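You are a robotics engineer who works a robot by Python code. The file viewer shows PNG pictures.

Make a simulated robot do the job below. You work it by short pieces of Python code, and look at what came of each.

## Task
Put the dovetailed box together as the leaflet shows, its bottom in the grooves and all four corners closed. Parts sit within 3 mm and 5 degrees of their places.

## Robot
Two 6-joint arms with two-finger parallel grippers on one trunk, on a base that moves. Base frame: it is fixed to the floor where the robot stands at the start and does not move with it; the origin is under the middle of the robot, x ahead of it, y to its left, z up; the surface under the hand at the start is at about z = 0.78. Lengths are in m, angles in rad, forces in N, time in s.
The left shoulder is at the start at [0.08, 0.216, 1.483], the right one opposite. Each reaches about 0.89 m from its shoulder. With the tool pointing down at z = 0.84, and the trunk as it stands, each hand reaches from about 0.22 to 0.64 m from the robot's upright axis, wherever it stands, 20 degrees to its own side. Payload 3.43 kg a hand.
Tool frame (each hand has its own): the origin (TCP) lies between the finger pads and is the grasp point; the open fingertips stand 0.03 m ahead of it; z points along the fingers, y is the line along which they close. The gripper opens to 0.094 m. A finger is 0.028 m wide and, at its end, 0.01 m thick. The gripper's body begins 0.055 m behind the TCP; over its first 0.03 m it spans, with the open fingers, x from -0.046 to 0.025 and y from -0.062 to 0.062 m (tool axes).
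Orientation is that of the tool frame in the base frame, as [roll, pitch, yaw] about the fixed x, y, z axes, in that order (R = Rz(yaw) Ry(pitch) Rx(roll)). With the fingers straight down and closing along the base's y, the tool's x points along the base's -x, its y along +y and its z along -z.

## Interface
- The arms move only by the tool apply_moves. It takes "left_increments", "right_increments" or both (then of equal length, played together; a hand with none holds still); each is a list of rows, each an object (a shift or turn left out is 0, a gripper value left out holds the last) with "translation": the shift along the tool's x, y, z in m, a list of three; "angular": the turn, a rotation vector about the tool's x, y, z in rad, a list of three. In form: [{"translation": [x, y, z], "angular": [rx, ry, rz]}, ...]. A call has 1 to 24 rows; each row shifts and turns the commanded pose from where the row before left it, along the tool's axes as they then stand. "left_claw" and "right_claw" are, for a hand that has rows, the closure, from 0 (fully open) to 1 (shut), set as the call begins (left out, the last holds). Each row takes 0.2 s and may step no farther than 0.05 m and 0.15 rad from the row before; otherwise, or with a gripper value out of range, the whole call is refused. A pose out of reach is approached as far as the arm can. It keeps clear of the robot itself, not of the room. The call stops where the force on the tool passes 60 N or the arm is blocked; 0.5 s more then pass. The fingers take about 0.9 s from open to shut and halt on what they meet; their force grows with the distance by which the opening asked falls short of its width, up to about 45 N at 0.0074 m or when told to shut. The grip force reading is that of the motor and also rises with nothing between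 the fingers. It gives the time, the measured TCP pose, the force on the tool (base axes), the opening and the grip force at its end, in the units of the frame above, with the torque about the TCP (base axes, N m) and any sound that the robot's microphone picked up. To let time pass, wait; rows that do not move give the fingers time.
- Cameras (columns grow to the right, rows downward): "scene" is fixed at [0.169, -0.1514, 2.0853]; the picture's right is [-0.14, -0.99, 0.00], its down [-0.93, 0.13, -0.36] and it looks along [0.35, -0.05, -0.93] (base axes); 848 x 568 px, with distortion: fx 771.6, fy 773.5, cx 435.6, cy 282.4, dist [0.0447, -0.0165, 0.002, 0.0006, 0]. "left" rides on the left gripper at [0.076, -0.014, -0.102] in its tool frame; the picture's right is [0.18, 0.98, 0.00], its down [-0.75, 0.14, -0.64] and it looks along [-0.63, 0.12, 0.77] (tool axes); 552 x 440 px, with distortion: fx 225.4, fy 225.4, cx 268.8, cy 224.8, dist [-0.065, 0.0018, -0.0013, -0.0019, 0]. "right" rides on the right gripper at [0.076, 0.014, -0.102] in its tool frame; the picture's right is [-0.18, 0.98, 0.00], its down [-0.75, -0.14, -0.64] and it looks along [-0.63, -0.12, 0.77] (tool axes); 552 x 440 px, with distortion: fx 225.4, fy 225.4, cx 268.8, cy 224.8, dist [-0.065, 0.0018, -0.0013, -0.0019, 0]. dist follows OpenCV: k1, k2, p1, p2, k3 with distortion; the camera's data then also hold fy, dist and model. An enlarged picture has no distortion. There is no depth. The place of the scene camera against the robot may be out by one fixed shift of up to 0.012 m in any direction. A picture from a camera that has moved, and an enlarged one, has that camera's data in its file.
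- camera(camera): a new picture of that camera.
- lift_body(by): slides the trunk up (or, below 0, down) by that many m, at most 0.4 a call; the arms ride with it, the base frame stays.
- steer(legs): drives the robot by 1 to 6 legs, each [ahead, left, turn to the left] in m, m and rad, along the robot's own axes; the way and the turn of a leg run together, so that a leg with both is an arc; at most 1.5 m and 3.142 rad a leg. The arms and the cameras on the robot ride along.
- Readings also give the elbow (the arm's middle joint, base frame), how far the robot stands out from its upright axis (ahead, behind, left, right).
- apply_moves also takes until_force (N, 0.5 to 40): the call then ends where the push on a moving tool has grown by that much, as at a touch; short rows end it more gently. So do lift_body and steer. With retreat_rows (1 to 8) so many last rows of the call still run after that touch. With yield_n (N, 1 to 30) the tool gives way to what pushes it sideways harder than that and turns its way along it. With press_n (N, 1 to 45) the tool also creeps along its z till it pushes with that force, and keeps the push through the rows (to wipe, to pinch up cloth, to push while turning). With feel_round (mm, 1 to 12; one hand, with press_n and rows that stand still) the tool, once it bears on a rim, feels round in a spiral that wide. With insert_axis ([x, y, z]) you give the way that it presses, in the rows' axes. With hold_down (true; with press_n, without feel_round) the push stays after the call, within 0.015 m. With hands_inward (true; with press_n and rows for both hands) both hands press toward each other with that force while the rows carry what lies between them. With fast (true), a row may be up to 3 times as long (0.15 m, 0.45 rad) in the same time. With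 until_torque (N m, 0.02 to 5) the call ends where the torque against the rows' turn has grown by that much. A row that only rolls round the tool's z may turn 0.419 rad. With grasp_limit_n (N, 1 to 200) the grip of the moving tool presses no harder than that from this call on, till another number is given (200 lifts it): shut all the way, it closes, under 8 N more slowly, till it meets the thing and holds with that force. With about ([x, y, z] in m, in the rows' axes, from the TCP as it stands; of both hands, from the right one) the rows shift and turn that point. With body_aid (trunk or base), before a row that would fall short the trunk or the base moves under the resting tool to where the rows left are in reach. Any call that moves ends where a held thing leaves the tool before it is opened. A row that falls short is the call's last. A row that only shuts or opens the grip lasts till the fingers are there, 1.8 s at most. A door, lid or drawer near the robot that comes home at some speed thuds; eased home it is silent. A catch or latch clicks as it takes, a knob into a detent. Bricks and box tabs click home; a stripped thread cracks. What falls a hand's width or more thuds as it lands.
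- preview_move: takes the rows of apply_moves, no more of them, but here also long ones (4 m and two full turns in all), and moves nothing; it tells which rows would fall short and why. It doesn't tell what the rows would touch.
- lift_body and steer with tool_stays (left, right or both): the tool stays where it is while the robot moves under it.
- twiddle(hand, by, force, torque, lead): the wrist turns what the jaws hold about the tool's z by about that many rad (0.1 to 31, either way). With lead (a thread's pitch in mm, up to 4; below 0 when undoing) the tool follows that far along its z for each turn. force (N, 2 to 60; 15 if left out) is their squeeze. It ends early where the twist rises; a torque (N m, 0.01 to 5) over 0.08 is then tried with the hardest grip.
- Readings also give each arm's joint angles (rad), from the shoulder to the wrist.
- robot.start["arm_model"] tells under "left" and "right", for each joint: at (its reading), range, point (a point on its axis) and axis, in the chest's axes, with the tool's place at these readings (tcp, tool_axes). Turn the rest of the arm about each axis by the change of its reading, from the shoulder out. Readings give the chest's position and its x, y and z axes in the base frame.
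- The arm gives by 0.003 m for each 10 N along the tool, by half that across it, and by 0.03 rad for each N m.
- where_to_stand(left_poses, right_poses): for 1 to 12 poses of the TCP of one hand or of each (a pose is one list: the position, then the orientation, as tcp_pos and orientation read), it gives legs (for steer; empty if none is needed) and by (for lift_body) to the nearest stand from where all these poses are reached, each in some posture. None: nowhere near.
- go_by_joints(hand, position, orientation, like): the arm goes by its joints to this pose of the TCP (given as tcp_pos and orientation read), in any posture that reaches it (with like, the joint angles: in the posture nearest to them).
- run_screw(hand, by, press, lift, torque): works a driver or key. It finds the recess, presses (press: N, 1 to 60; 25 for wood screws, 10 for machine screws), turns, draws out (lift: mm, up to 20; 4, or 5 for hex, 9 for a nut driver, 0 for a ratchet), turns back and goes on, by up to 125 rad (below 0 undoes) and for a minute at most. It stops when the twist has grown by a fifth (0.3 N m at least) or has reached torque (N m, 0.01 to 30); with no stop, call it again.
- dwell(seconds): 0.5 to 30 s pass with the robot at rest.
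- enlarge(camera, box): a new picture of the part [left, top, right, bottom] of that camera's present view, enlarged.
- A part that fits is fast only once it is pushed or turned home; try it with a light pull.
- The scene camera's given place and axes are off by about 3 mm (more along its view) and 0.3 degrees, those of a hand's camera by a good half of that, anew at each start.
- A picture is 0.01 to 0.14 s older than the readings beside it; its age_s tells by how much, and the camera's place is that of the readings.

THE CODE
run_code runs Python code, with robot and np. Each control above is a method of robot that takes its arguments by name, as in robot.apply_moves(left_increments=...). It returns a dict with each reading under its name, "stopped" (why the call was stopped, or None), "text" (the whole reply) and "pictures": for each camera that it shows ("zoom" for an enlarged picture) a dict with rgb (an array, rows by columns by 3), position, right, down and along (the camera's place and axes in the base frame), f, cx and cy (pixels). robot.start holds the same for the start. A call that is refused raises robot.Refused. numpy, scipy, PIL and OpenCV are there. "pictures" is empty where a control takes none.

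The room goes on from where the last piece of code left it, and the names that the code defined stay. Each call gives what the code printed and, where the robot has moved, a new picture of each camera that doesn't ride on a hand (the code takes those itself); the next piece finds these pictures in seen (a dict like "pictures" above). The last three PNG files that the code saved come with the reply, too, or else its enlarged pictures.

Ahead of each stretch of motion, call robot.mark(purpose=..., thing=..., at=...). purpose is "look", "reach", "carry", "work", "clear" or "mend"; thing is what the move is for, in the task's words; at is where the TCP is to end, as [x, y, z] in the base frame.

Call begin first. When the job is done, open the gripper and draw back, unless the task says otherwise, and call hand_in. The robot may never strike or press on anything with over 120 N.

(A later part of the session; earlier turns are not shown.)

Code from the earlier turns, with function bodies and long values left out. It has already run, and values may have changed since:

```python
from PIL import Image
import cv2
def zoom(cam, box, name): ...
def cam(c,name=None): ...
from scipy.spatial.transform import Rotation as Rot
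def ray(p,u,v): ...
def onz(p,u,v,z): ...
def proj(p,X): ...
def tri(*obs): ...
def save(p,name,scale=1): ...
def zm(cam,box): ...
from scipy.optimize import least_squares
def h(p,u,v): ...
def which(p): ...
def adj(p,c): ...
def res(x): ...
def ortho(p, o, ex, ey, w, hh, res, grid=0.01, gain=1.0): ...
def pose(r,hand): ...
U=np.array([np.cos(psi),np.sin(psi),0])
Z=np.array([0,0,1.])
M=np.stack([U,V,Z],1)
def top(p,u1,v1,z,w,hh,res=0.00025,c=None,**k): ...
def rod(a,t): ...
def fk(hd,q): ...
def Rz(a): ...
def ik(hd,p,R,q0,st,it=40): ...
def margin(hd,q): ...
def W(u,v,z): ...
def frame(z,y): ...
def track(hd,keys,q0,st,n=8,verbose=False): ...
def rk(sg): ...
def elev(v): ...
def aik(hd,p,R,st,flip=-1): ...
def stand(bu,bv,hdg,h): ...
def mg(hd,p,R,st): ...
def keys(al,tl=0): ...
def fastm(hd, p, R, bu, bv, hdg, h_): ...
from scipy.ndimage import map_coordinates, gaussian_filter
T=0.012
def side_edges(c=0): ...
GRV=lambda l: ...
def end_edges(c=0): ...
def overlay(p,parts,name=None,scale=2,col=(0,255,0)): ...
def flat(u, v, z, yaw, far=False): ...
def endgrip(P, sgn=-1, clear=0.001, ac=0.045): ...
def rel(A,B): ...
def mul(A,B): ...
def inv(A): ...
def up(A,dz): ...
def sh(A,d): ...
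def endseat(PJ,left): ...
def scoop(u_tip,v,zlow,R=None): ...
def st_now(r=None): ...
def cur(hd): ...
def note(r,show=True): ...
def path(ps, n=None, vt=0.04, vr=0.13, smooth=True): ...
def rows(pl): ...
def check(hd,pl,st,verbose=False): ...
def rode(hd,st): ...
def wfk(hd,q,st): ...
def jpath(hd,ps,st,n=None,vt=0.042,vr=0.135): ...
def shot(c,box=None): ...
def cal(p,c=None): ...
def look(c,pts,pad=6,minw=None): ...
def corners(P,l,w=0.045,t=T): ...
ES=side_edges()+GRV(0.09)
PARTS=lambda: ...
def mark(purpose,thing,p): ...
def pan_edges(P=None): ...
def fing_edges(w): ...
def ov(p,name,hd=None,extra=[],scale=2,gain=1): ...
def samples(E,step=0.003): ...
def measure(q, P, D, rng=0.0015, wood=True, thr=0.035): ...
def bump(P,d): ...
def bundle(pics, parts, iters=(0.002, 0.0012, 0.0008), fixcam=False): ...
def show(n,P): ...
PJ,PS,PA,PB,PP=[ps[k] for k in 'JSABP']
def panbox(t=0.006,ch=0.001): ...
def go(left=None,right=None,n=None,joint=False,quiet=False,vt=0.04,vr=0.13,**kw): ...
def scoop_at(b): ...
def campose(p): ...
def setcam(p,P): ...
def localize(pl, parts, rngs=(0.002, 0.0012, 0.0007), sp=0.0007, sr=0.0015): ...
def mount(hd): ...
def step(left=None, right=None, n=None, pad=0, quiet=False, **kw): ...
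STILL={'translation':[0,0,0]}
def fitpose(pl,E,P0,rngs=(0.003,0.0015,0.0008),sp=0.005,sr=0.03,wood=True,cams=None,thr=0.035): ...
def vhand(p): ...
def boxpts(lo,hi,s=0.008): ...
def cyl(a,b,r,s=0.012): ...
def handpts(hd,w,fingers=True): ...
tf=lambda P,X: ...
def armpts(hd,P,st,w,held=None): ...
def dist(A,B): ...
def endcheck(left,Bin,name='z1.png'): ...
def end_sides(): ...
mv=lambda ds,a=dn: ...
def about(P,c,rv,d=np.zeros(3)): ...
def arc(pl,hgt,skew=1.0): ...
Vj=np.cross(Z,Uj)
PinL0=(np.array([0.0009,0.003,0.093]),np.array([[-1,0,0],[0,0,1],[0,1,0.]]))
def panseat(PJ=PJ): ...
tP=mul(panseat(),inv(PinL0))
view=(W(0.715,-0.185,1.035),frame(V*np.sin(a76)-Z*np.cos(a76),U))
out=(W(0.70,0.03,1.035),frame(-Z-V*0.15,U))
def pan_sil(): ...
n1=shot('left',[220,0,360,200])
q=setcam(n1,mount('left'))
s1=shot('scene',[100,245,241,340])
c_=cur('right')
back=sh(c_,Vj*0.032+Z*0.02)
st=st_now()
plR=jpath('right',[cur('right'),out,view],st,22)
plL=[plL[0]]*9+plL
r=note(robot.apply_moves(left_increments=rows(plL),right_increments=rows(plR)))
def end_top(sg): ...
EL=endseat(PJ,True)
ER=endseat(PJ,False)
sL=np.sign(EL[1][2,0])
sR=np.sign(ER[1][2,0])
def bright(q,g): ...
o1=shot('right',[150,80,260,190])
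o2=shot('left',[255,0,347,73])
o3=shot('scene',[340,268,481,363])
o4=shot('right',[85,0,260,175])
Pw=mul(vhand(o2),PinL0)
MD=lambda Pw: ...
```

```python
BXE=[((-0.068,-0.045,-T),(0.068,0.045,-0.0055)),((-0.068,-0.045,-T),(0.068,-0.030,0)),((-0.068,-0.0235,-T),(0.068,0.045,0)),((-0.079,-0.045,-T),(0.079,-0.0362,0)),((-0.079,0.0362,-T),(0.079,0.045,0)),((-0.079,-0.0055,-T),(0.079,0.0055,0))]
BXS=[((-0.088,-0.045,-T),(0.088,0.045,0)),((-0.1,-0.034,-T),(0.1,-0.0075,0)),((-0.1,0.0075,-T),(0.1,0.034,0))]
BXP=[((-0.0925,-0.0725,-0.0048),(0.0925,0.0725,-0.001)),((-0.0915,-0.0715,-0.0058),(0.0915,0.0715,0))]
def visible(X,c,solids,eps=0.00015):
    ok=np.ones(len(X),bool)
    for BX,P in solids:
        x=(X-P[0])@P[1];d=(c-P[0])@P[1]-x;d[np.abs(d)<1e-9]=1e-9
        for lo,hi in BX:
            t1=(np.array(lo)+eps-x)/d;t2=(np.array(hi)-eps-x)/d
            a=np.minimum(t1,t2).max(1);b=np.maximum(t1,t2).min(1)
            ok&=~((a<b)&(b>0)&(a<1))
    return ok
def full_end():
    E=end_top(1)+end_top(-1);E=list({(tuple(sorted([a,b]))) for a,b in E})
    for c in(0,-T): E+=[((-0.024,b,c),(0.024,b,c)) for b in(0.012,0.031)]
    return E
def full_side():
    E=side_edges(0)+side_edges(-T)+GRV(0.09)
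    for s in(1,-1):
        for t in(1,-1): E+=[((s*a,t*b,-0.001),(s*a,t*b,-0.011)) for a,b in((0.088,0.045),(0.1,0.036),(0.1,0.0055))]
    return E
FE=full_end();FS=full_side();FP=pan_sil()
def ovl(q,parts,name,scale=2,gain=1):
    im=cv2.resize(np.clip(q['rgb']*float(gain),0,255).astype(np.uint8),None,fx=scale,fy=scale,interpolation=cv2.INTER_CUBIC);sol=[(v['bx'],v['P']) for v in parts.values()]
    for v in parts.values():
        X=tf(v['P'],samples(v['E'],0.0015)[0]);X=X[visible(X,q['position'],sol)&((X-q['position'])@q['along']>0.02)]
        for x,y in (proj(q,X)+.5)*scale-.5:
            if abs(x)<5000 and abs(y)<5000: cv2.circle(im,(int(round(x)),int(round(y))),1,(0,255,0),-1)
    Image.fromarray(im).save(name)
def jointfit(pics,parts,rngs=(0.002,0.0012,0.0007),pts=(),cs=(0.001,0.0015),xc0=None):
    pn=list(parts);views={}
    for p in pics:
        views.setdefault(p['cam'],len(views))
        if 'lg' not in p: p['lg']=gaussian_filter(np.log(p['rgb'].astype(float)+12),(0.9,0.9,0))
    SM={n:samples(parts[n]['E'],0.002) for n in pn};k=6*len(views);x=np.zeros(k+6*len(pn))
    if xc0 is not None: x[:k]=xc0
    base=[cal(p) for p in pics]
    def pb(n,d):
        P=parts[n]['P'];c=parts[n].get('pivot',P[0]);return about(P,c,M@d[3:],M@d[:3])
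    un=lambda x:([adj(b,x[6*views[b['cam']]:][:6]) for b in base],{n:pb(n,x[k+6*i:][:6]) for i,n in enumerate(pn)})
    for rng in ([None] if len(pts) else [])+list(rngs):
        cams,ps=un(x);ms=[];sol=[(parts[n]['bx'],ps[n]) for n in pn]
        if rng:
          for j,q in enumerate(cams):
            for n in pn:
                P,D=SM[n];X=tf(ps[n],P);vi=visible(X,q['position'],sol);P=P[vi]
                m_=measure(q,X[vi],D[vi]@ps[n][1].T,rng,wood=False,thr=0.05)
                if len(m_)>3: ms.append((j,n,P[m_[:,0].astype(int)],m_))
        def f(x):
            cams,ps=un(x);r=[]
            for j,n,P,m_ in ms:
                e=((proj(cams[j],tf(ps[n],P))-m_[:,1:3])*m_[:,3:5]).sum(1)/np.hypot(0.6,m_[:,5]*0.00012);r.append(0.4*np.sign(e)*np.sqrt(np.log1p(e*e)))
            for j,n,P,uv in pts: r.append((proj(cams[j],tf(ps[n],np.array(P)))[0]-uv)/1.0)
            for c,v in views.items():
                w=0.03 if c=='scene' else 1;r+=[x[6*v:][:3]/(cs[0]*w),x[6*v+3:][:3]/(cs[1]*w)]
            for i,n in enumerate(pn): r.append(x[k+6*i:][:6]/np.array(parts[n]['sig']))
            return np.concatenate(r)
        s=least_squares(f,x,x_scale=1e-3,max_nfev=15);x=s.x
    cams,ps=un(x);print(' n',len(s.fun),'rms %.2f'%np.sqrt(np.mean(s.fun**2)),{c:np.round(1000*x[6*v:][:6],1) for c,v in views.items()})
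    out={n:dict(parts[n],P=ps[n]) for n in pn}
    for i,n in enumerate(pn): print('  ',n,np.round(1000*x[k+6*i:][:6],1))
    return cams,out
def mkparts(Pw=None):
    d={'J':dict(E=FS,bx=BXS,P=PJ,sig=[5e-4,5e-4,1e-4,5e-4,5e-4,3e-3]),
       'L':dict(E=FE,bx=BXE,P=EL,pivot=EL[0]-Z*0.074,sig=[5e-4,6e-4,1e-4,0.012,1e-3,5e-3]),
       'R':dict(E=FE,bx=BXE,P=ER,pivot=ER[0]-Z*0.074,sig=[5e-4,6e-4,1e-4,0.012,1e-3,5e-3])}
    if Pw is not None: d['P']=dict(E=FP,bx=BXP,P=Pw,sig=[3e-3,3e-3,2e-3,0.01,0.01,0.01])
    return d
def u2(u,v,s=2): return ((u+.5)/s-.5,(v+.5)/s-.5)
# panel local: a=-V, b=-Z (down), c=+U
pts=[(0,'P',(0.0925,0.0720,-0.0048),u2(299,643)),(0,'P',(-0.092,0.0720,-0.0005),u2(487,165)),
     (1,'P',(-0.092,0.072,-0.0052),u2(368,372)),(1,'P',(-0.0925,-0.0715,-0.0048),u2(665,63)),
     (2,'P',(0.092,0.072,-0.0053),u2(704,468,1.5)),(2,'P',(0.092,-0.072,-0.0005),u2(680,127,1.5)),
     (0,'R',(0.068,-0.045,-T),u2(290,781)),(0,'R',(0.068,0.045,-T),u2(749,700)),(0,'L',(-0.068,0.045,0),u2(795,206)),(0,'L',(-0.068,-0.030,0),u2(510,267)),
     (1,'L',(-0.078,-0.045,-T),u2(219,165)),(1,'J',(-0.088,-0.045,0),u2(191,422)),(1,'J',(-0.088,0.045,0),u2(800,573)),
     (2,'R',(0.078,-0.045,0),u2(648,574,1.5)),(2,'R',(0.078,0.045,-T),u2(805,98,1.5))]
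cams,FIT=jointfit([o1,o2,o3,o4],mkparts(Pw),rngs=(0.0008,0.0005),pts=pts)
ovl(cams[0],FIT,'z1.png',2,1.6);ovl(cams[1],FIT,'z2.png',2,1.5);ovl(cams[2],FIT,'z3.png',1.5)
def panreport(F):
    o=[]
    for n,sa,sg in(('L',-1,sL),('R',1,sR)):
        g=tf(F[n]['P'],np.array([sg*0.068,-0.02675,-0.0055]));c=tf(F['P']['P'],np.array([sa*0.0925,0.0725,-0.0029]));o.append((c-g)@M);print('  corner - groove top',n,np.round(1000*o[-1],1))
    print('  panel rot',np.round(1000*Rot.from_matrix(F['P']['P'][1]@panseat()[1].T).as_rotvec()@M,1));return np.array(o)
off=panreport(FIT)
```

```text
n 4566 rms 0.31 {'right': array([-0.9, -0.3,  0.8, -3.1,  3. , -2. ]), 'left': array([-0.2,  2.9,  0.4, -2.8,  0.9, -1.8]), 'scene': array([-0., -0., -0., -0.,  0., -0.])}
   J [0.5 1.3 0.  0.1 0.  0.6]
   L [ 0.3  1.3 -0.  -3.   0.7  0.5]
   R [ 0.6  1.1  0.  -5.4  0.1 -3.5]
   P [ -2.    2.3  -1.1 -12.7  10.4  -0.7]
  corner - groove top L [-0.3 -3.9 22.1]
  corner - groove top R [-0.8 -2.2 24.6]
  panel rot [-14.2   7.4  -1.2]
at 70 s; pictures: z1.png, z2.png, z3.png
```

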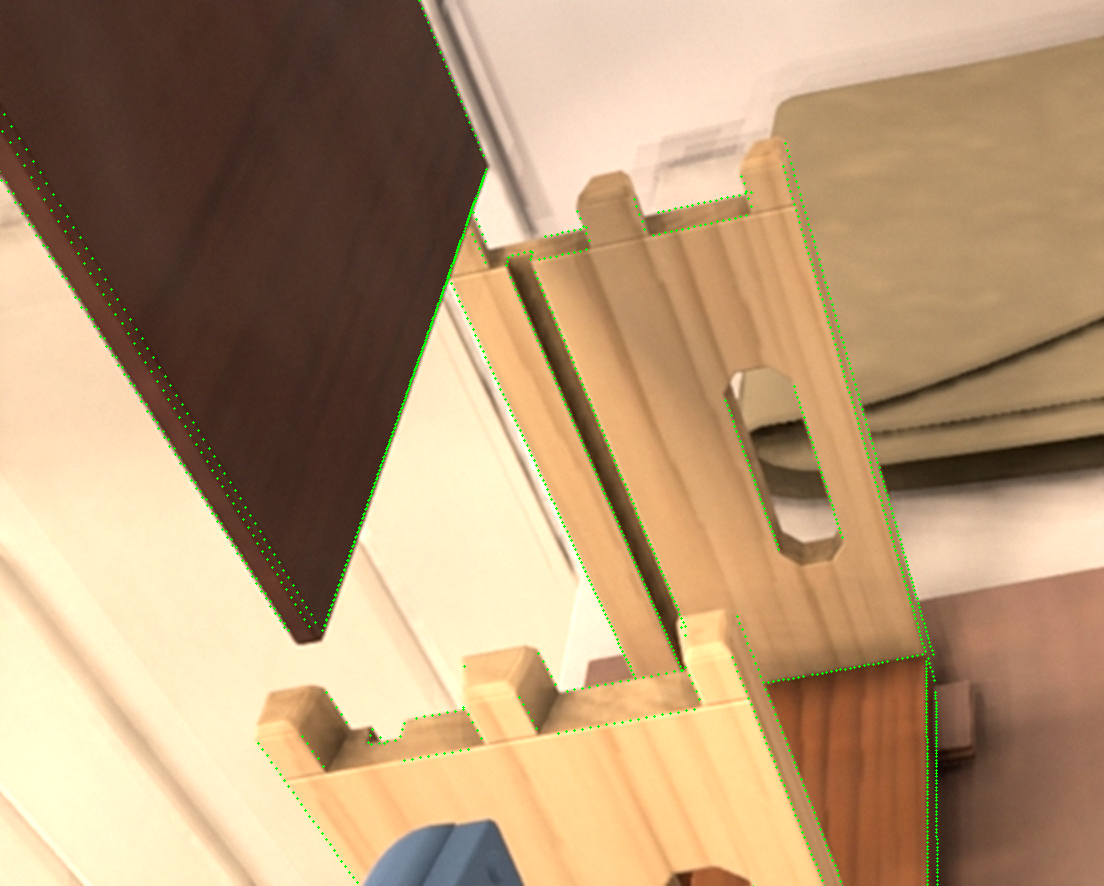

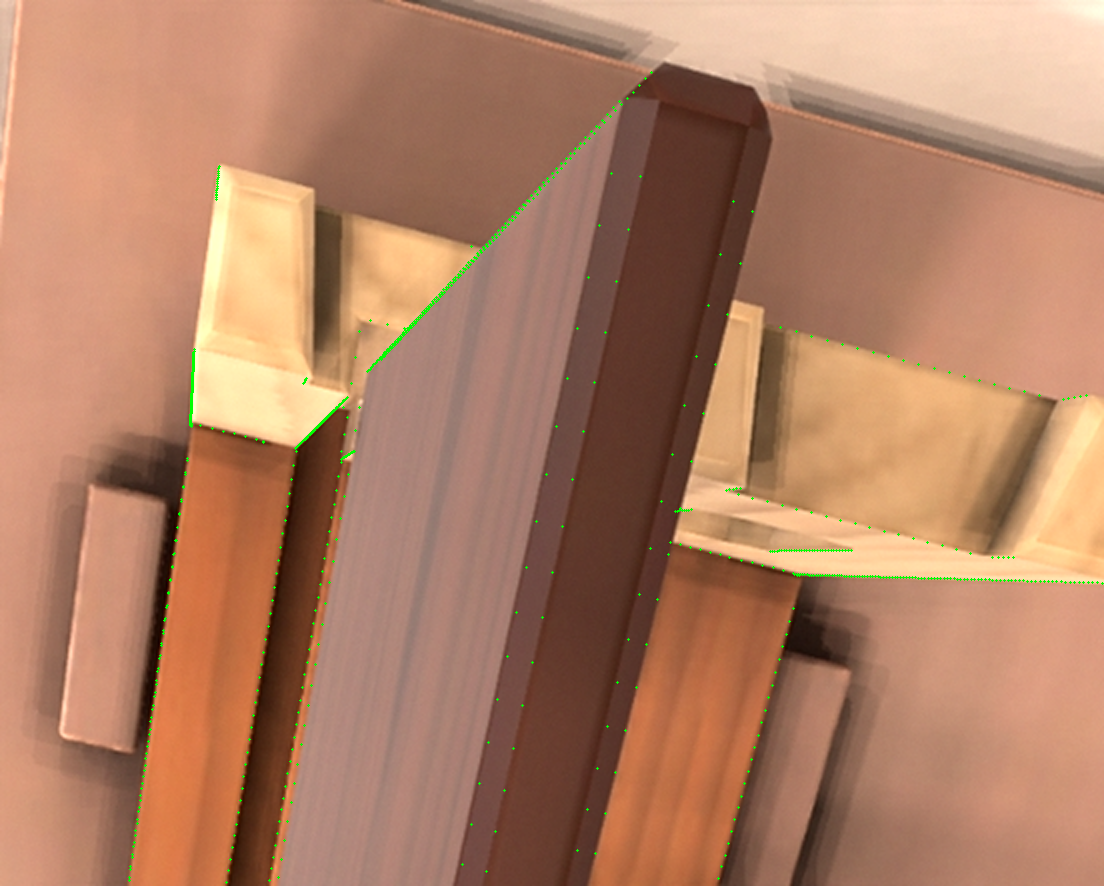

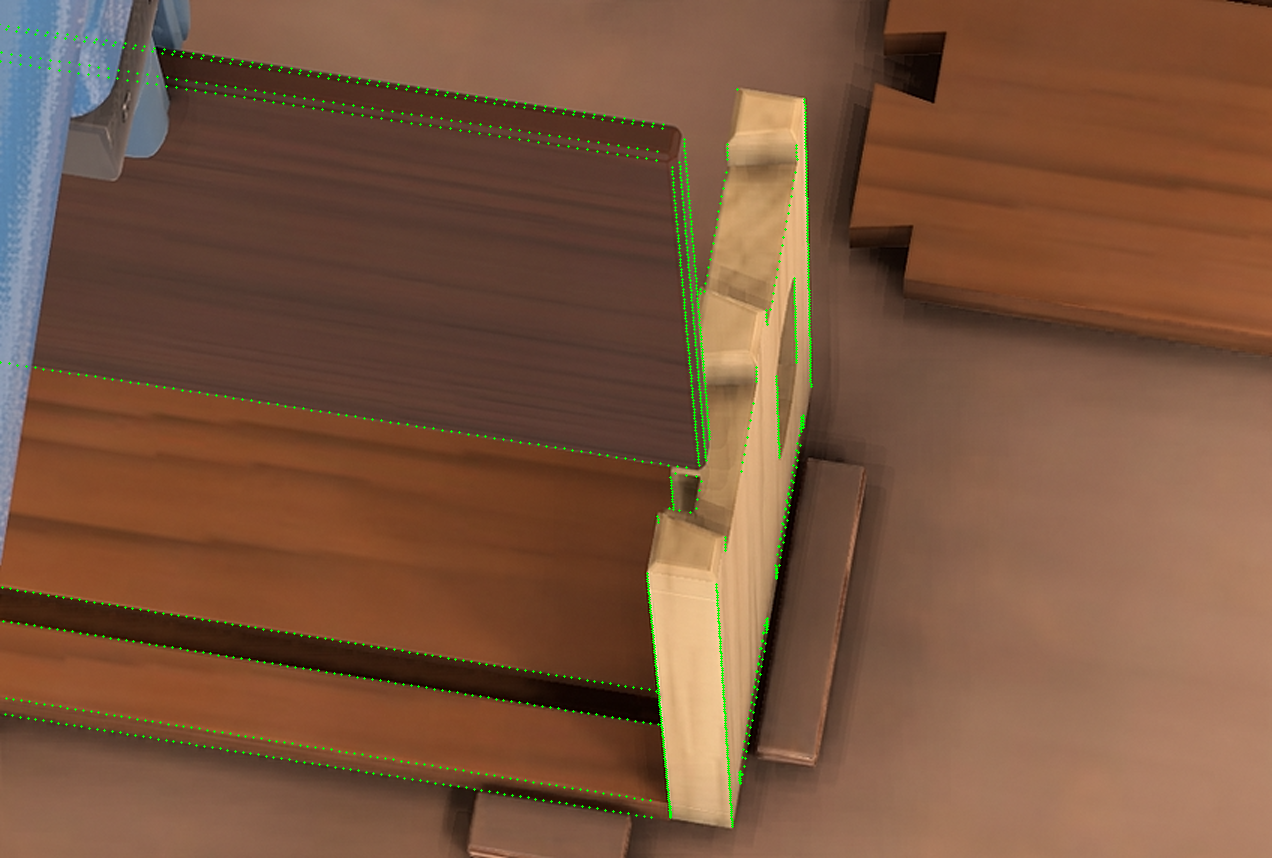

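```python
PJ=FIT['J']['P'];EL=FIT['L']['P'];ER=FIT['R']['P']
def pantarget(F,zgap):
    gl=tf(F['L']['P'],np.array([sL*0.068,-0.02675,-0.0055]));gr=tf(F['R']['P'],np.array([sR*0.068,-0.02675,-0.0055]))
    v=gl-gr;v[2]=0;v/=np.linalg.norm(v);u=np.cross(v,Z);R=np.stack([-v,-Z,u],1)
    return (gl+gr)/2+Z*(zgap+0.0725)+u*0.0029,R
hL=mul(campose(cams[1]),inv(mount('left')));PinL=rel(hL,FIT['P']['P']);print(PinL)
tgt=pantarget(FIT,0.0045)
r=step(left=rel(hL,mul(tgt,inv(PinL))),n=4)
def pancheck(Pguess,F0,rngs=(0.0018,0.001,0.0006)):
    o1=shot('right',[150,80,260,190]);o2=shot('left',[255,0,347,73]);o3=shot('scene',[340,268,481,363]);o4=shot('right',[85,0,260,175])
    parts=mkparts(Pguess)
    cams,F=jointfit([o1,o2,o3,o4],parts,rngs=rngs,cs=(0.0015,0.002),xc0=F0)
    ovl(cams[0],F,'z1.png',2,1.6);ovl(cams[1],F,'z2.png',2,1.5);ovl(cams[2],F,'z3.png',1.5)
    panreport(F);return cams,F
xc0=np.r_[-0.9,-0.3,0.8,-3.1,3,-2,-0.2,2.9,0.4,-2.8,0.9,-1.8,np.zeros(6)]/1000
cams,FIT=pancheck(tgt,xc0)
```

```text
(array([0.0011, 0.0021, 0.0946]), array([[-1.    , -0.0099,  0.0011],
       [ 0.0011, -0.0103,  0.9999],
       [-0.0097,  0.9999,  0.0102]]))
t 70.7 stopped None chest z 1.5007
  left uvz [0.5784 0.0852 1.1165] F [ 1.2 -0.5 -1.3] M [-0.01  0.05  0.  ] w 0.0053 g 45.0 q [-0.64  0.79  0.    1.05 -0.02 -1.83 -1.58]
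  right uvz [ 0.7156 -0.1843  1.0356] F [-0.1 -1.  -0.3] M [ 0.03  0.01 -0.01] w 0.0942 g 0.1 q [ 0.88  0.46  0.    0.89  1.28 -1.74  1.29]
   left joints allow a turn about the tool's z of [1.396, -4.538]
 n 4571 rms 0.29 {'right': array([-1. , -0.5,  0.4, -2.3,  1.7, -1.5]), 'left': array([-0.6,  1.9,  0. ,  0.7,  0. , -0.2]), 'scene': array([ 0., -0., -0., -0., -0.,  0.])}
   J [ 0.  -0.   0.   0.1  0.  -0.2]
   L [ 0.  -0.1  0.   3.5 -0.  -0. ]
   R [-0.   0.  -0.1  0.2 -0.2 -0. ]
   P [-0.3 -0.3 -1.6  6.1  2.1 -1.5]
  corner - groove top L [-0.3 -0.1  3.5]
  corner - groove top R [-0.5  0.9  2.4]
  panel rot [ 6.1  2.1 -0.1]
at 71 s; pictures: scene, z1.png, z2.png, z3.png
```

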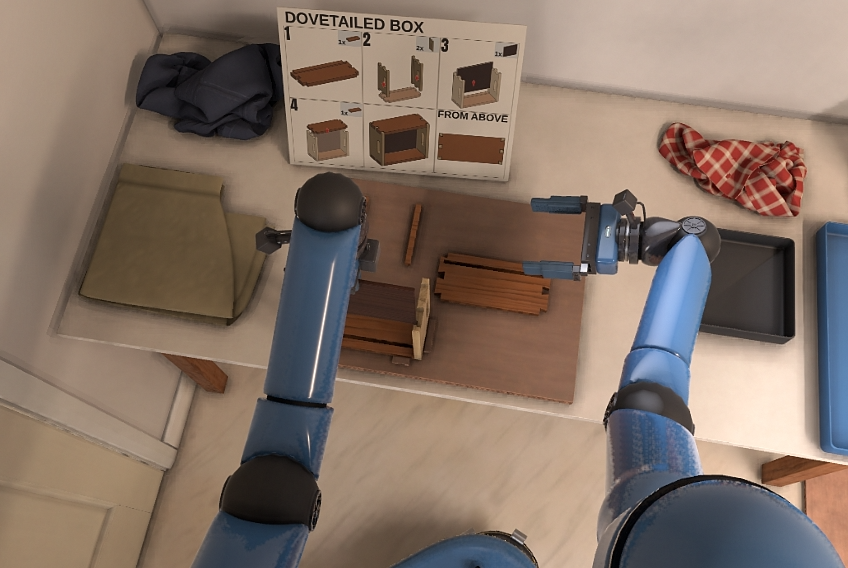

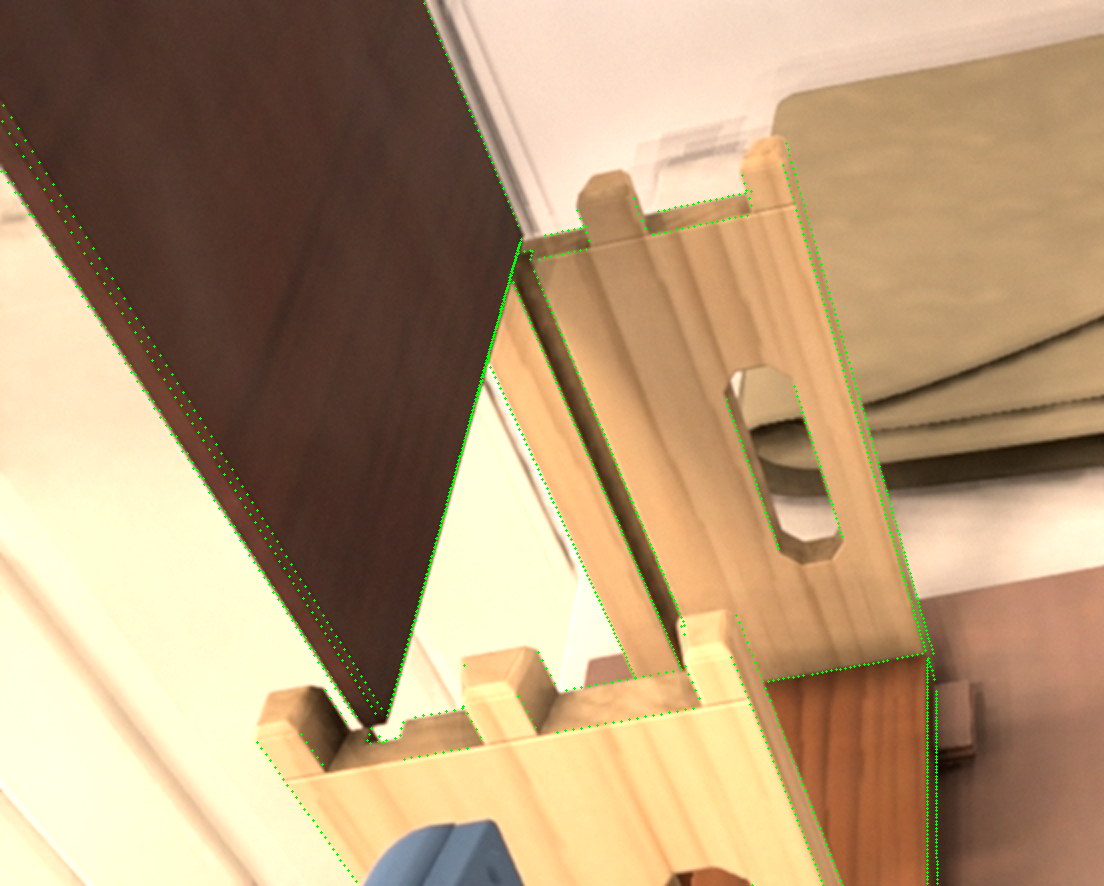

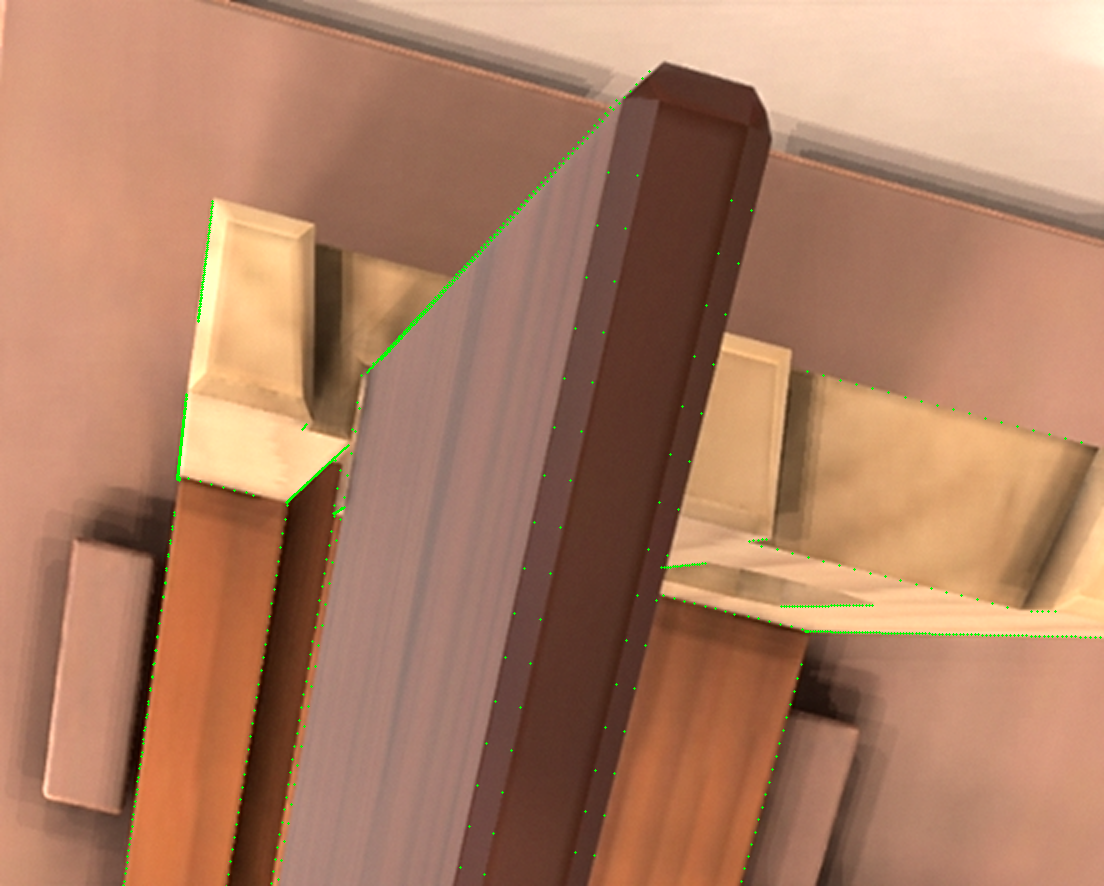

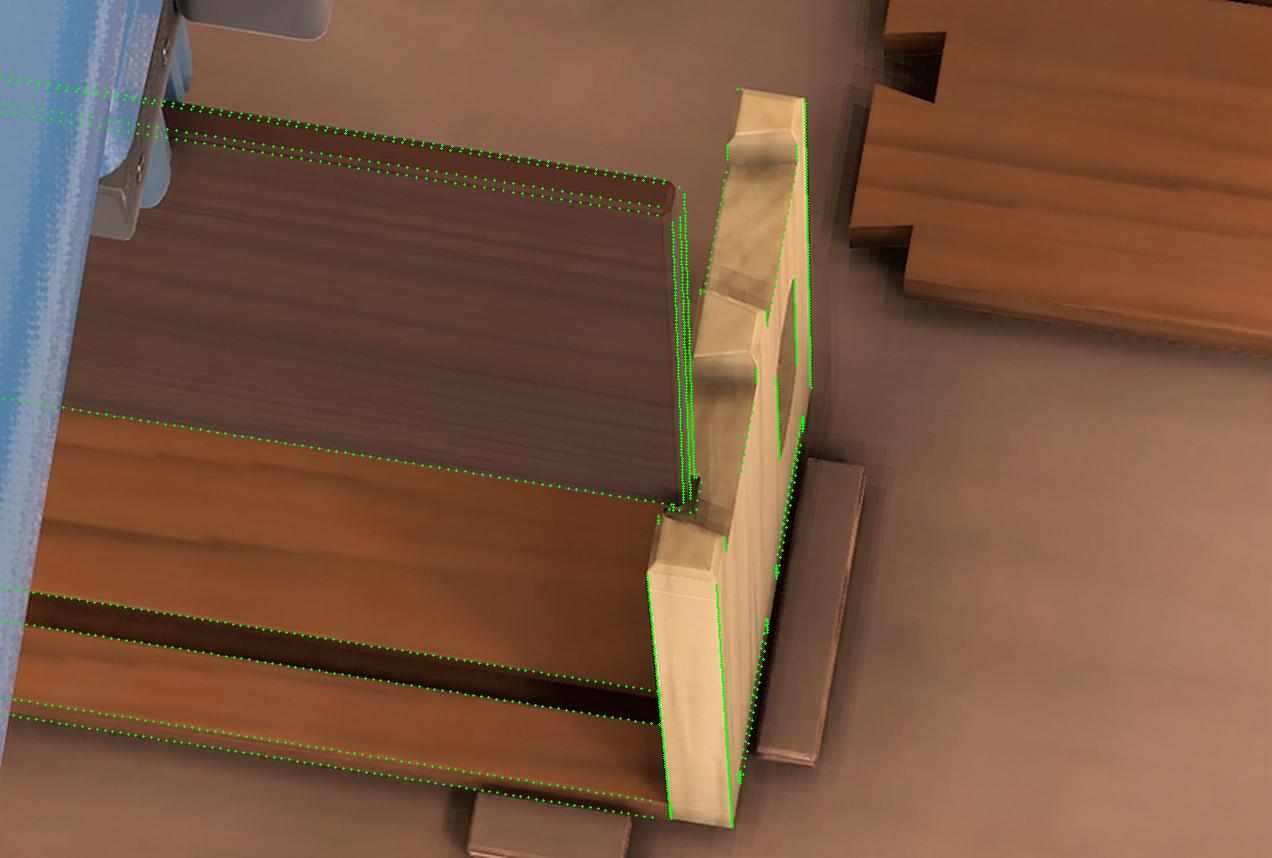

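```python
hL=mul(campose(cams[1]),inv(mount('left')))
p1=about(hL,hL[0],-U*0.004,U*0.0004-Z*0.001)
pl=[hL,p1]+[up(p1,-z) for z in(0.003,0.006,0.010,0.014,0.017)]
mark('work','bottom panel',tP[0])
r=note(robot.apply_moves(left_increments=rows(pl),until_force=3))
save(bright(shot('right',[150,80,260,190]),1.6),'z1.png',2);save(bright(shot('left',[255,0,347,73]),1.5),'z2.png',2);save(shot('scene',[340,268,481,363]),'z3.png',1.5)
```

```text
t 72.3 stopped None chest z 1.5007
  left uvz [0.5779 0.0868 1.0988] F [-0.1  0.1 -1.6] M [ 0.01 -0.01 -0.01] w 0.0053 g 45.5 q [-0.64  0.78  0.    1.01 -0.02 -1.78 -1.58]
  right uvz [ 0.7157 -0.1844  1.0354] F [-1.2 -0.2 -0.6] M [ 0.   -0.01  0.  ] w 0.0942 g 0.2 q [ 0.88  0.46  0.    0.89  1.28 -1.74  1.29]
   left joints allow a turn about the tool's z of [1.396, -4.538]
at 72 s; pictures: scene, z1.png, z2.png, z3.png
```

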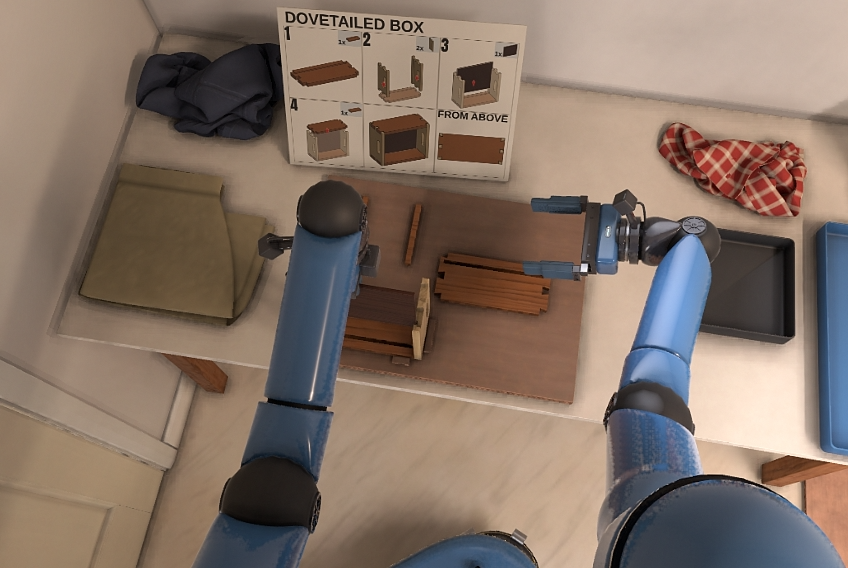

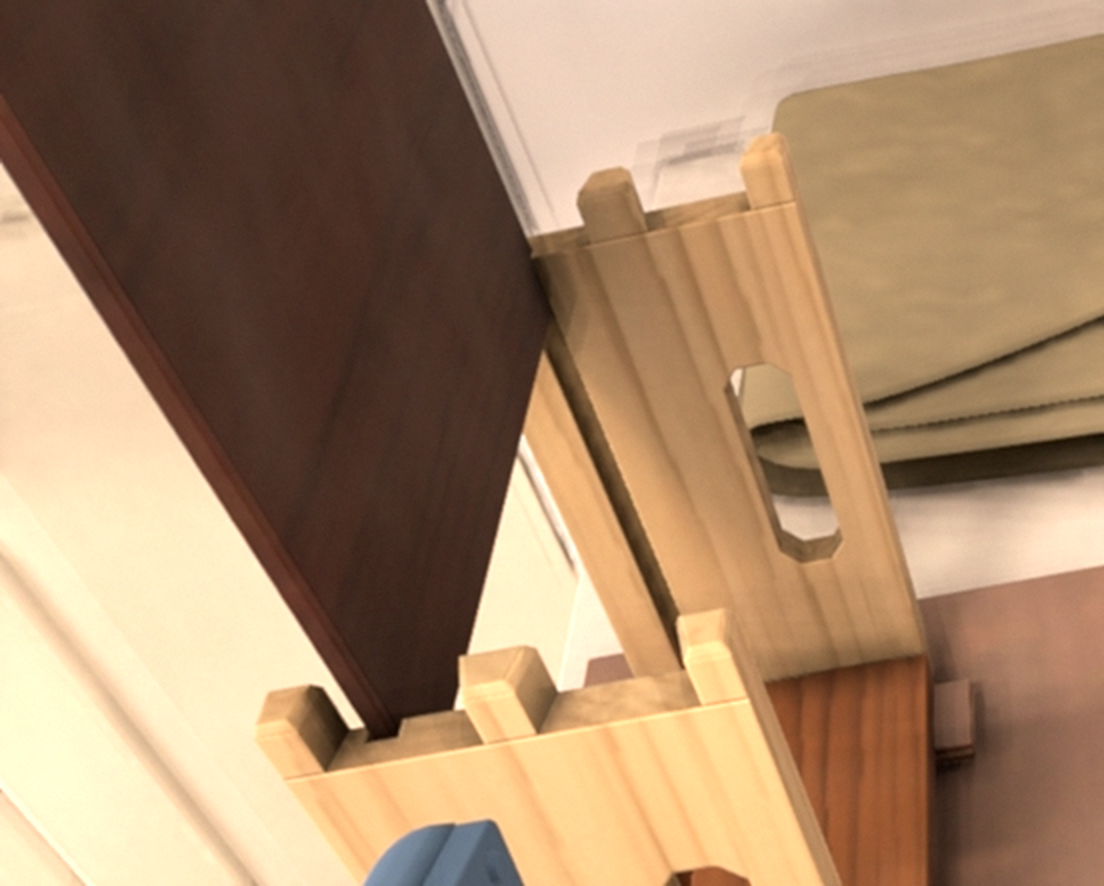

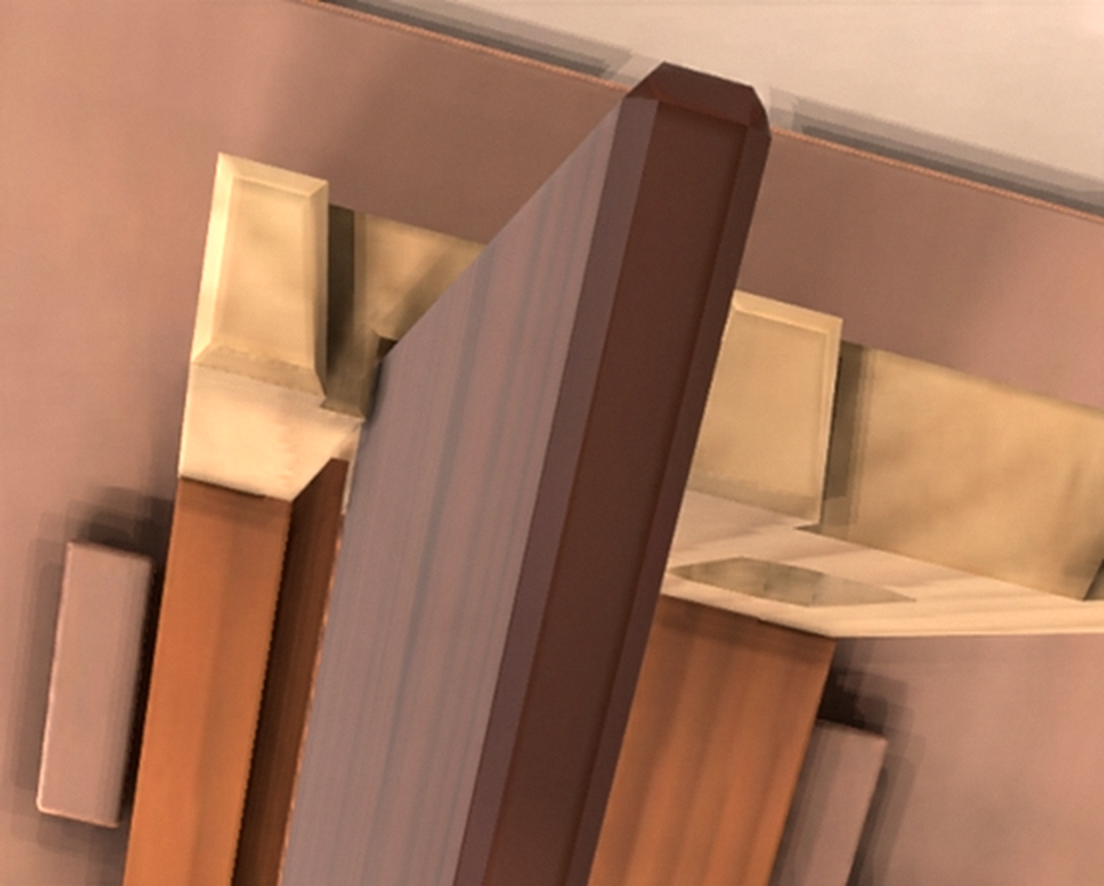

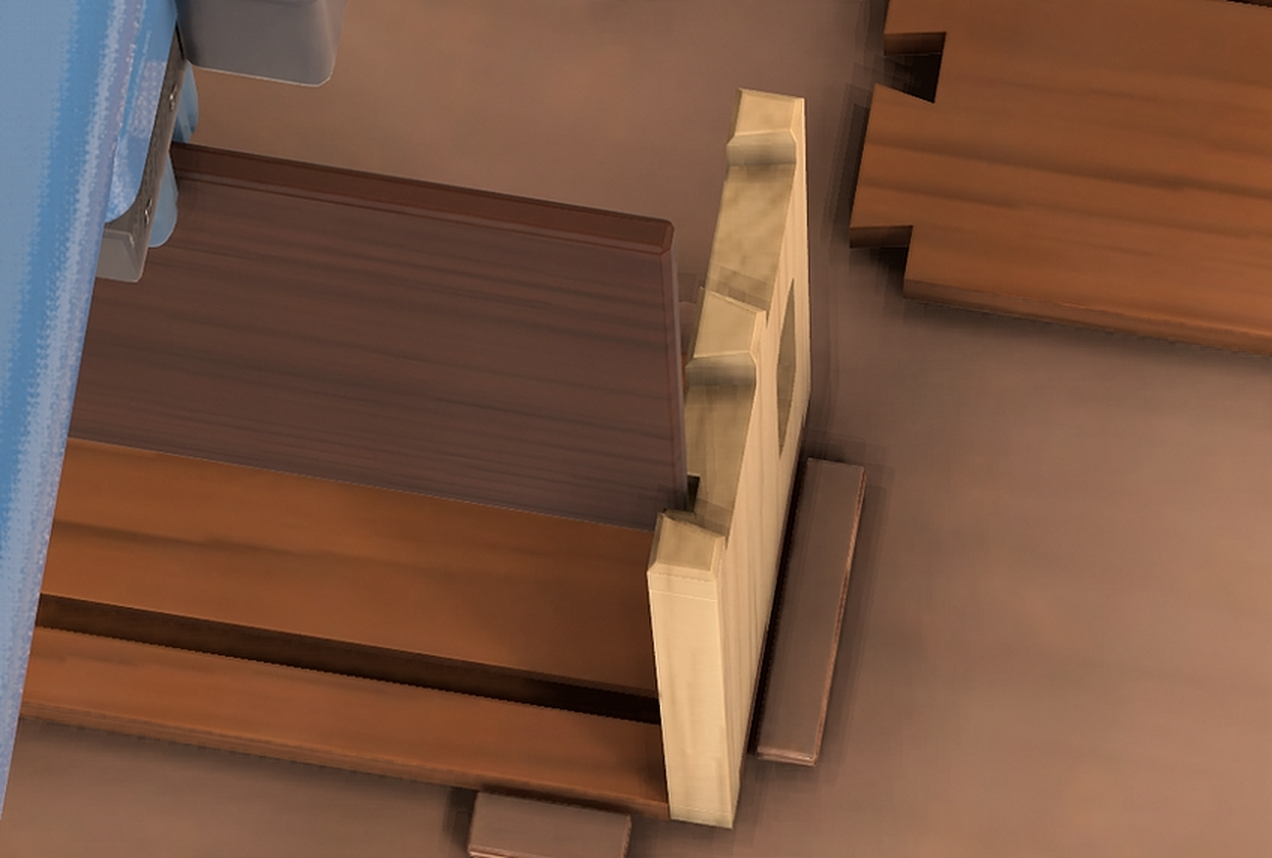

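```python
c_=cur('left');p1=sh(c_,-Vj*0.0014-Z*0.003)
r=note(robot.apply_moves(left_increments=rows([c_,p1,up(p1,-0.004),up(p1,-0.008)]),until_force=4),False);print(r['stopped'],r['left_force'])
if r['stopped'] is None:
    r=note(robot.lift_body(by=-0.103,until_force=5))
save(bright(shot('right',[100,0,330,190]),1.4),'z1.png',2);save(bright(shot('left',[235,0,375,110]),1.5),'z2.png',2);save(shot('scene',[310,268,451,375]),'z3.png',1.5)
```

```text
None [1.1, 0.5, -1.3]
t 80.3 stopped None chest z 1.4
  left uvz [0.5784 0.0834 0.9859] F [ 0.2  0.7 -0.9] M [-0.04 -0.02  0.01] w 0.0053 g 44.8 q [-0.64  0.78  0.    0.98 -0.02 -1.75 -1.58]
  right uvz [ 0.7135 -0.1829  0.9324] F [-0.1 -0.4  0.1] M [-0.01 -0.01 -0.02] w 0.0942 g 0.0 q [ 0.88  0.46  0.    0.87  1.27 -1.74  1.28]
at 80 s; pictures: scene, z1.png, z2.png, z3.png
```

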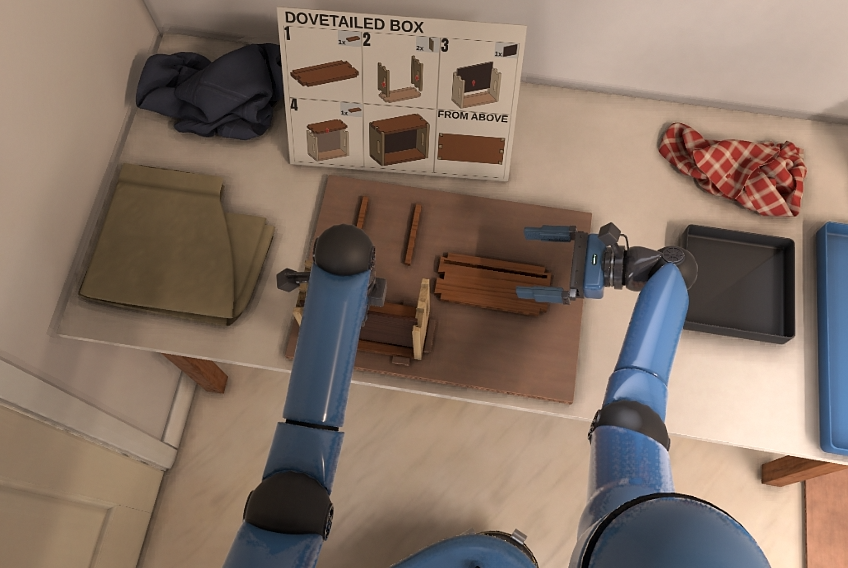

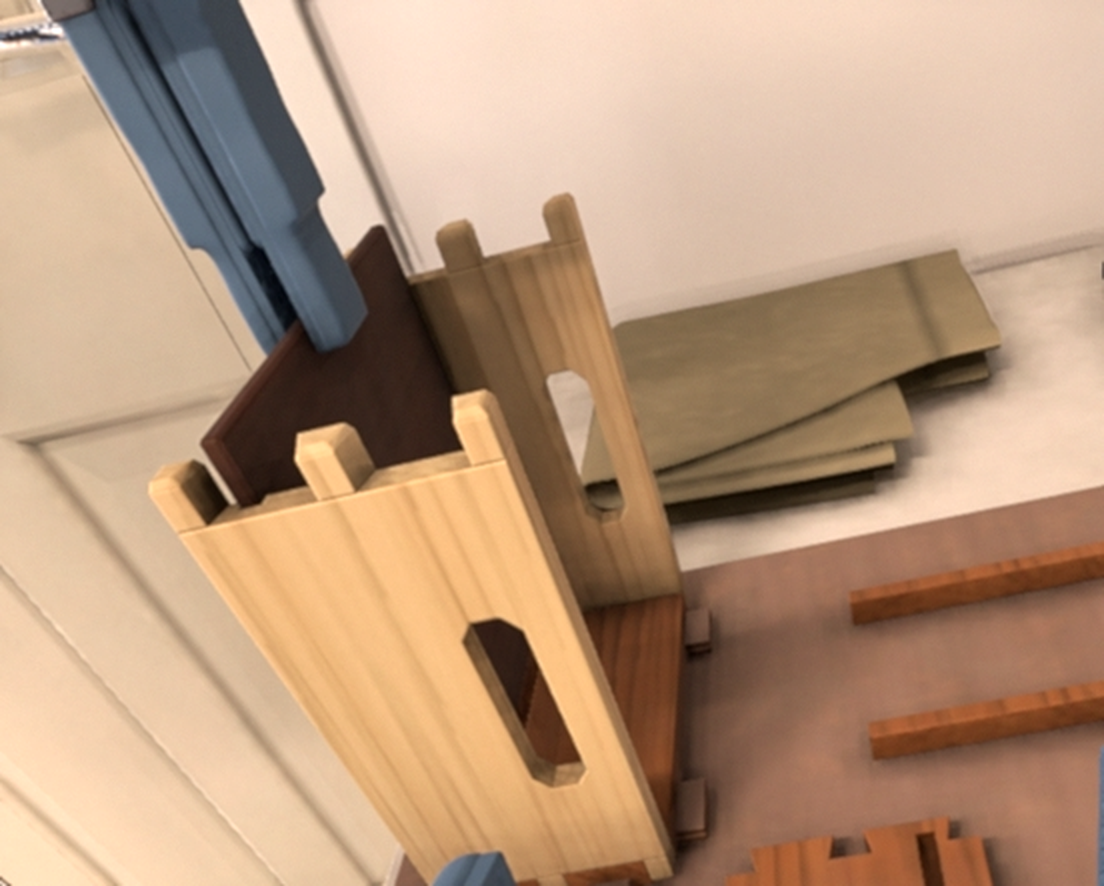

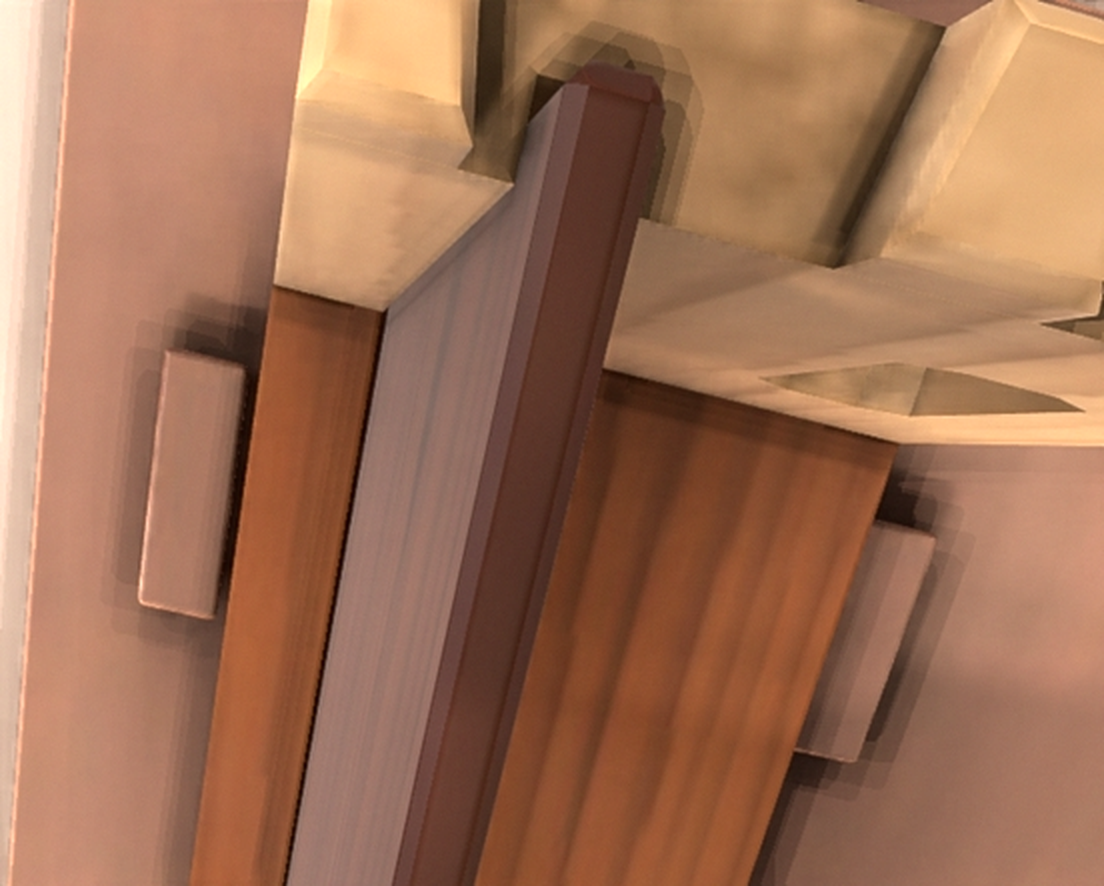

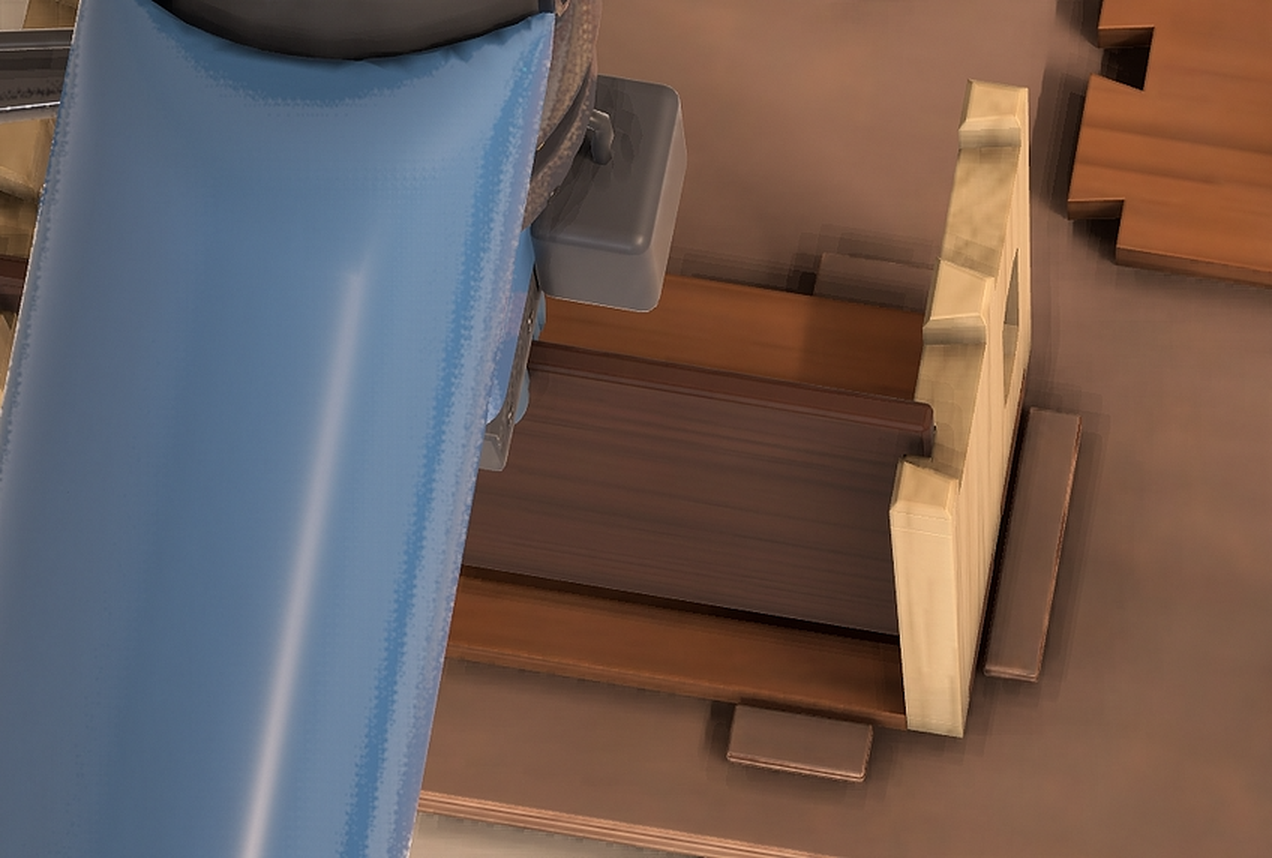

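```python
c_=cur('left');p1=sh(c_,Vj*0.0003)
pl=[c_]+[up(p1,-z) for z in(0.004,0.008,0.011,0.014,0.017,0.020,0.022)]
r=note(robot.apply_moves(left_increments=rows(pl),until_force=6))
w1=shot('right',[100,0,330,190]);w2=shot('left',[235,0,375,110]);w3=shot('scene',[310,268,451,375])
parts=mkparts(panseat(PJ));parts['P']['sig']=[5e-4,1.5e-3,3e-3,5e-3,2e-3,2e-3]
cams,FIT=jointfit([w1,w2,w3],parts,rngs=(0.0025,0.0015,0.0007),cs=(0.0015,0.002))
ovl(cams[0],FIT,'z1.png',2,1.4);ovl(cams[1],FIT,'z2.png',2,1.5);ovl(cams[2],FIT,'z3.png',1.5)
```

```text
t 82.0 stopped stopped in row 6 (left hand): the force on the tool changed by as much as was asked; the commanded pose now lies on the row's line, as far along as the tool got chest z 1.3999
  left uvz [0.5789 0.0859 0.9737] F [ 0.5 -0.8 -0.8] M [-0.08 -0.06  0.03] w 0.0053 g 45.0 q [-0.63  0.78  0.    0.95 -0.01 -1.71 -1.58]
  right uvz [ 0.7137 -0.1832  0.9323] F [-0.1  0.2  1.1] M [-0.01  0.01 -0.02] w 0.0942 g 0.0 q [ 0.88  0.46  0.    0.87  1.27 -1.74  1.28]
   left joints allow a turn about the tool's z of [1.396, -4.538]
   stopped in row 6 (left hand) the force on the tool changed by as much as was asked; the commanded pose now lies on the row's line, as far along as the tool got
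 n 2770 rms 0.34 {'right': array([-0.2, -0.7,  0.7,  0.4,  0.9,  0.9]), 'left': array([-0.1,  1.6,  0.8, -1.1, -1.6, -2.3]), 'scene': array([-0., -0., -0., -0.,  0., -0.])}
   J [-0.  -0.1  0.  -0.   0.1 -1.3]
   L [ 0.3  0.8 -0.   6.4  0.3 24.9]
   R [-0.1  0.3 -0.   0.6 -0.4  2.5]
   P [-0.2  0.3  1.4  0.  -0.2 -2.1]
at 82 s; pictures: scene, z1.png, z2.png, z3.png
```

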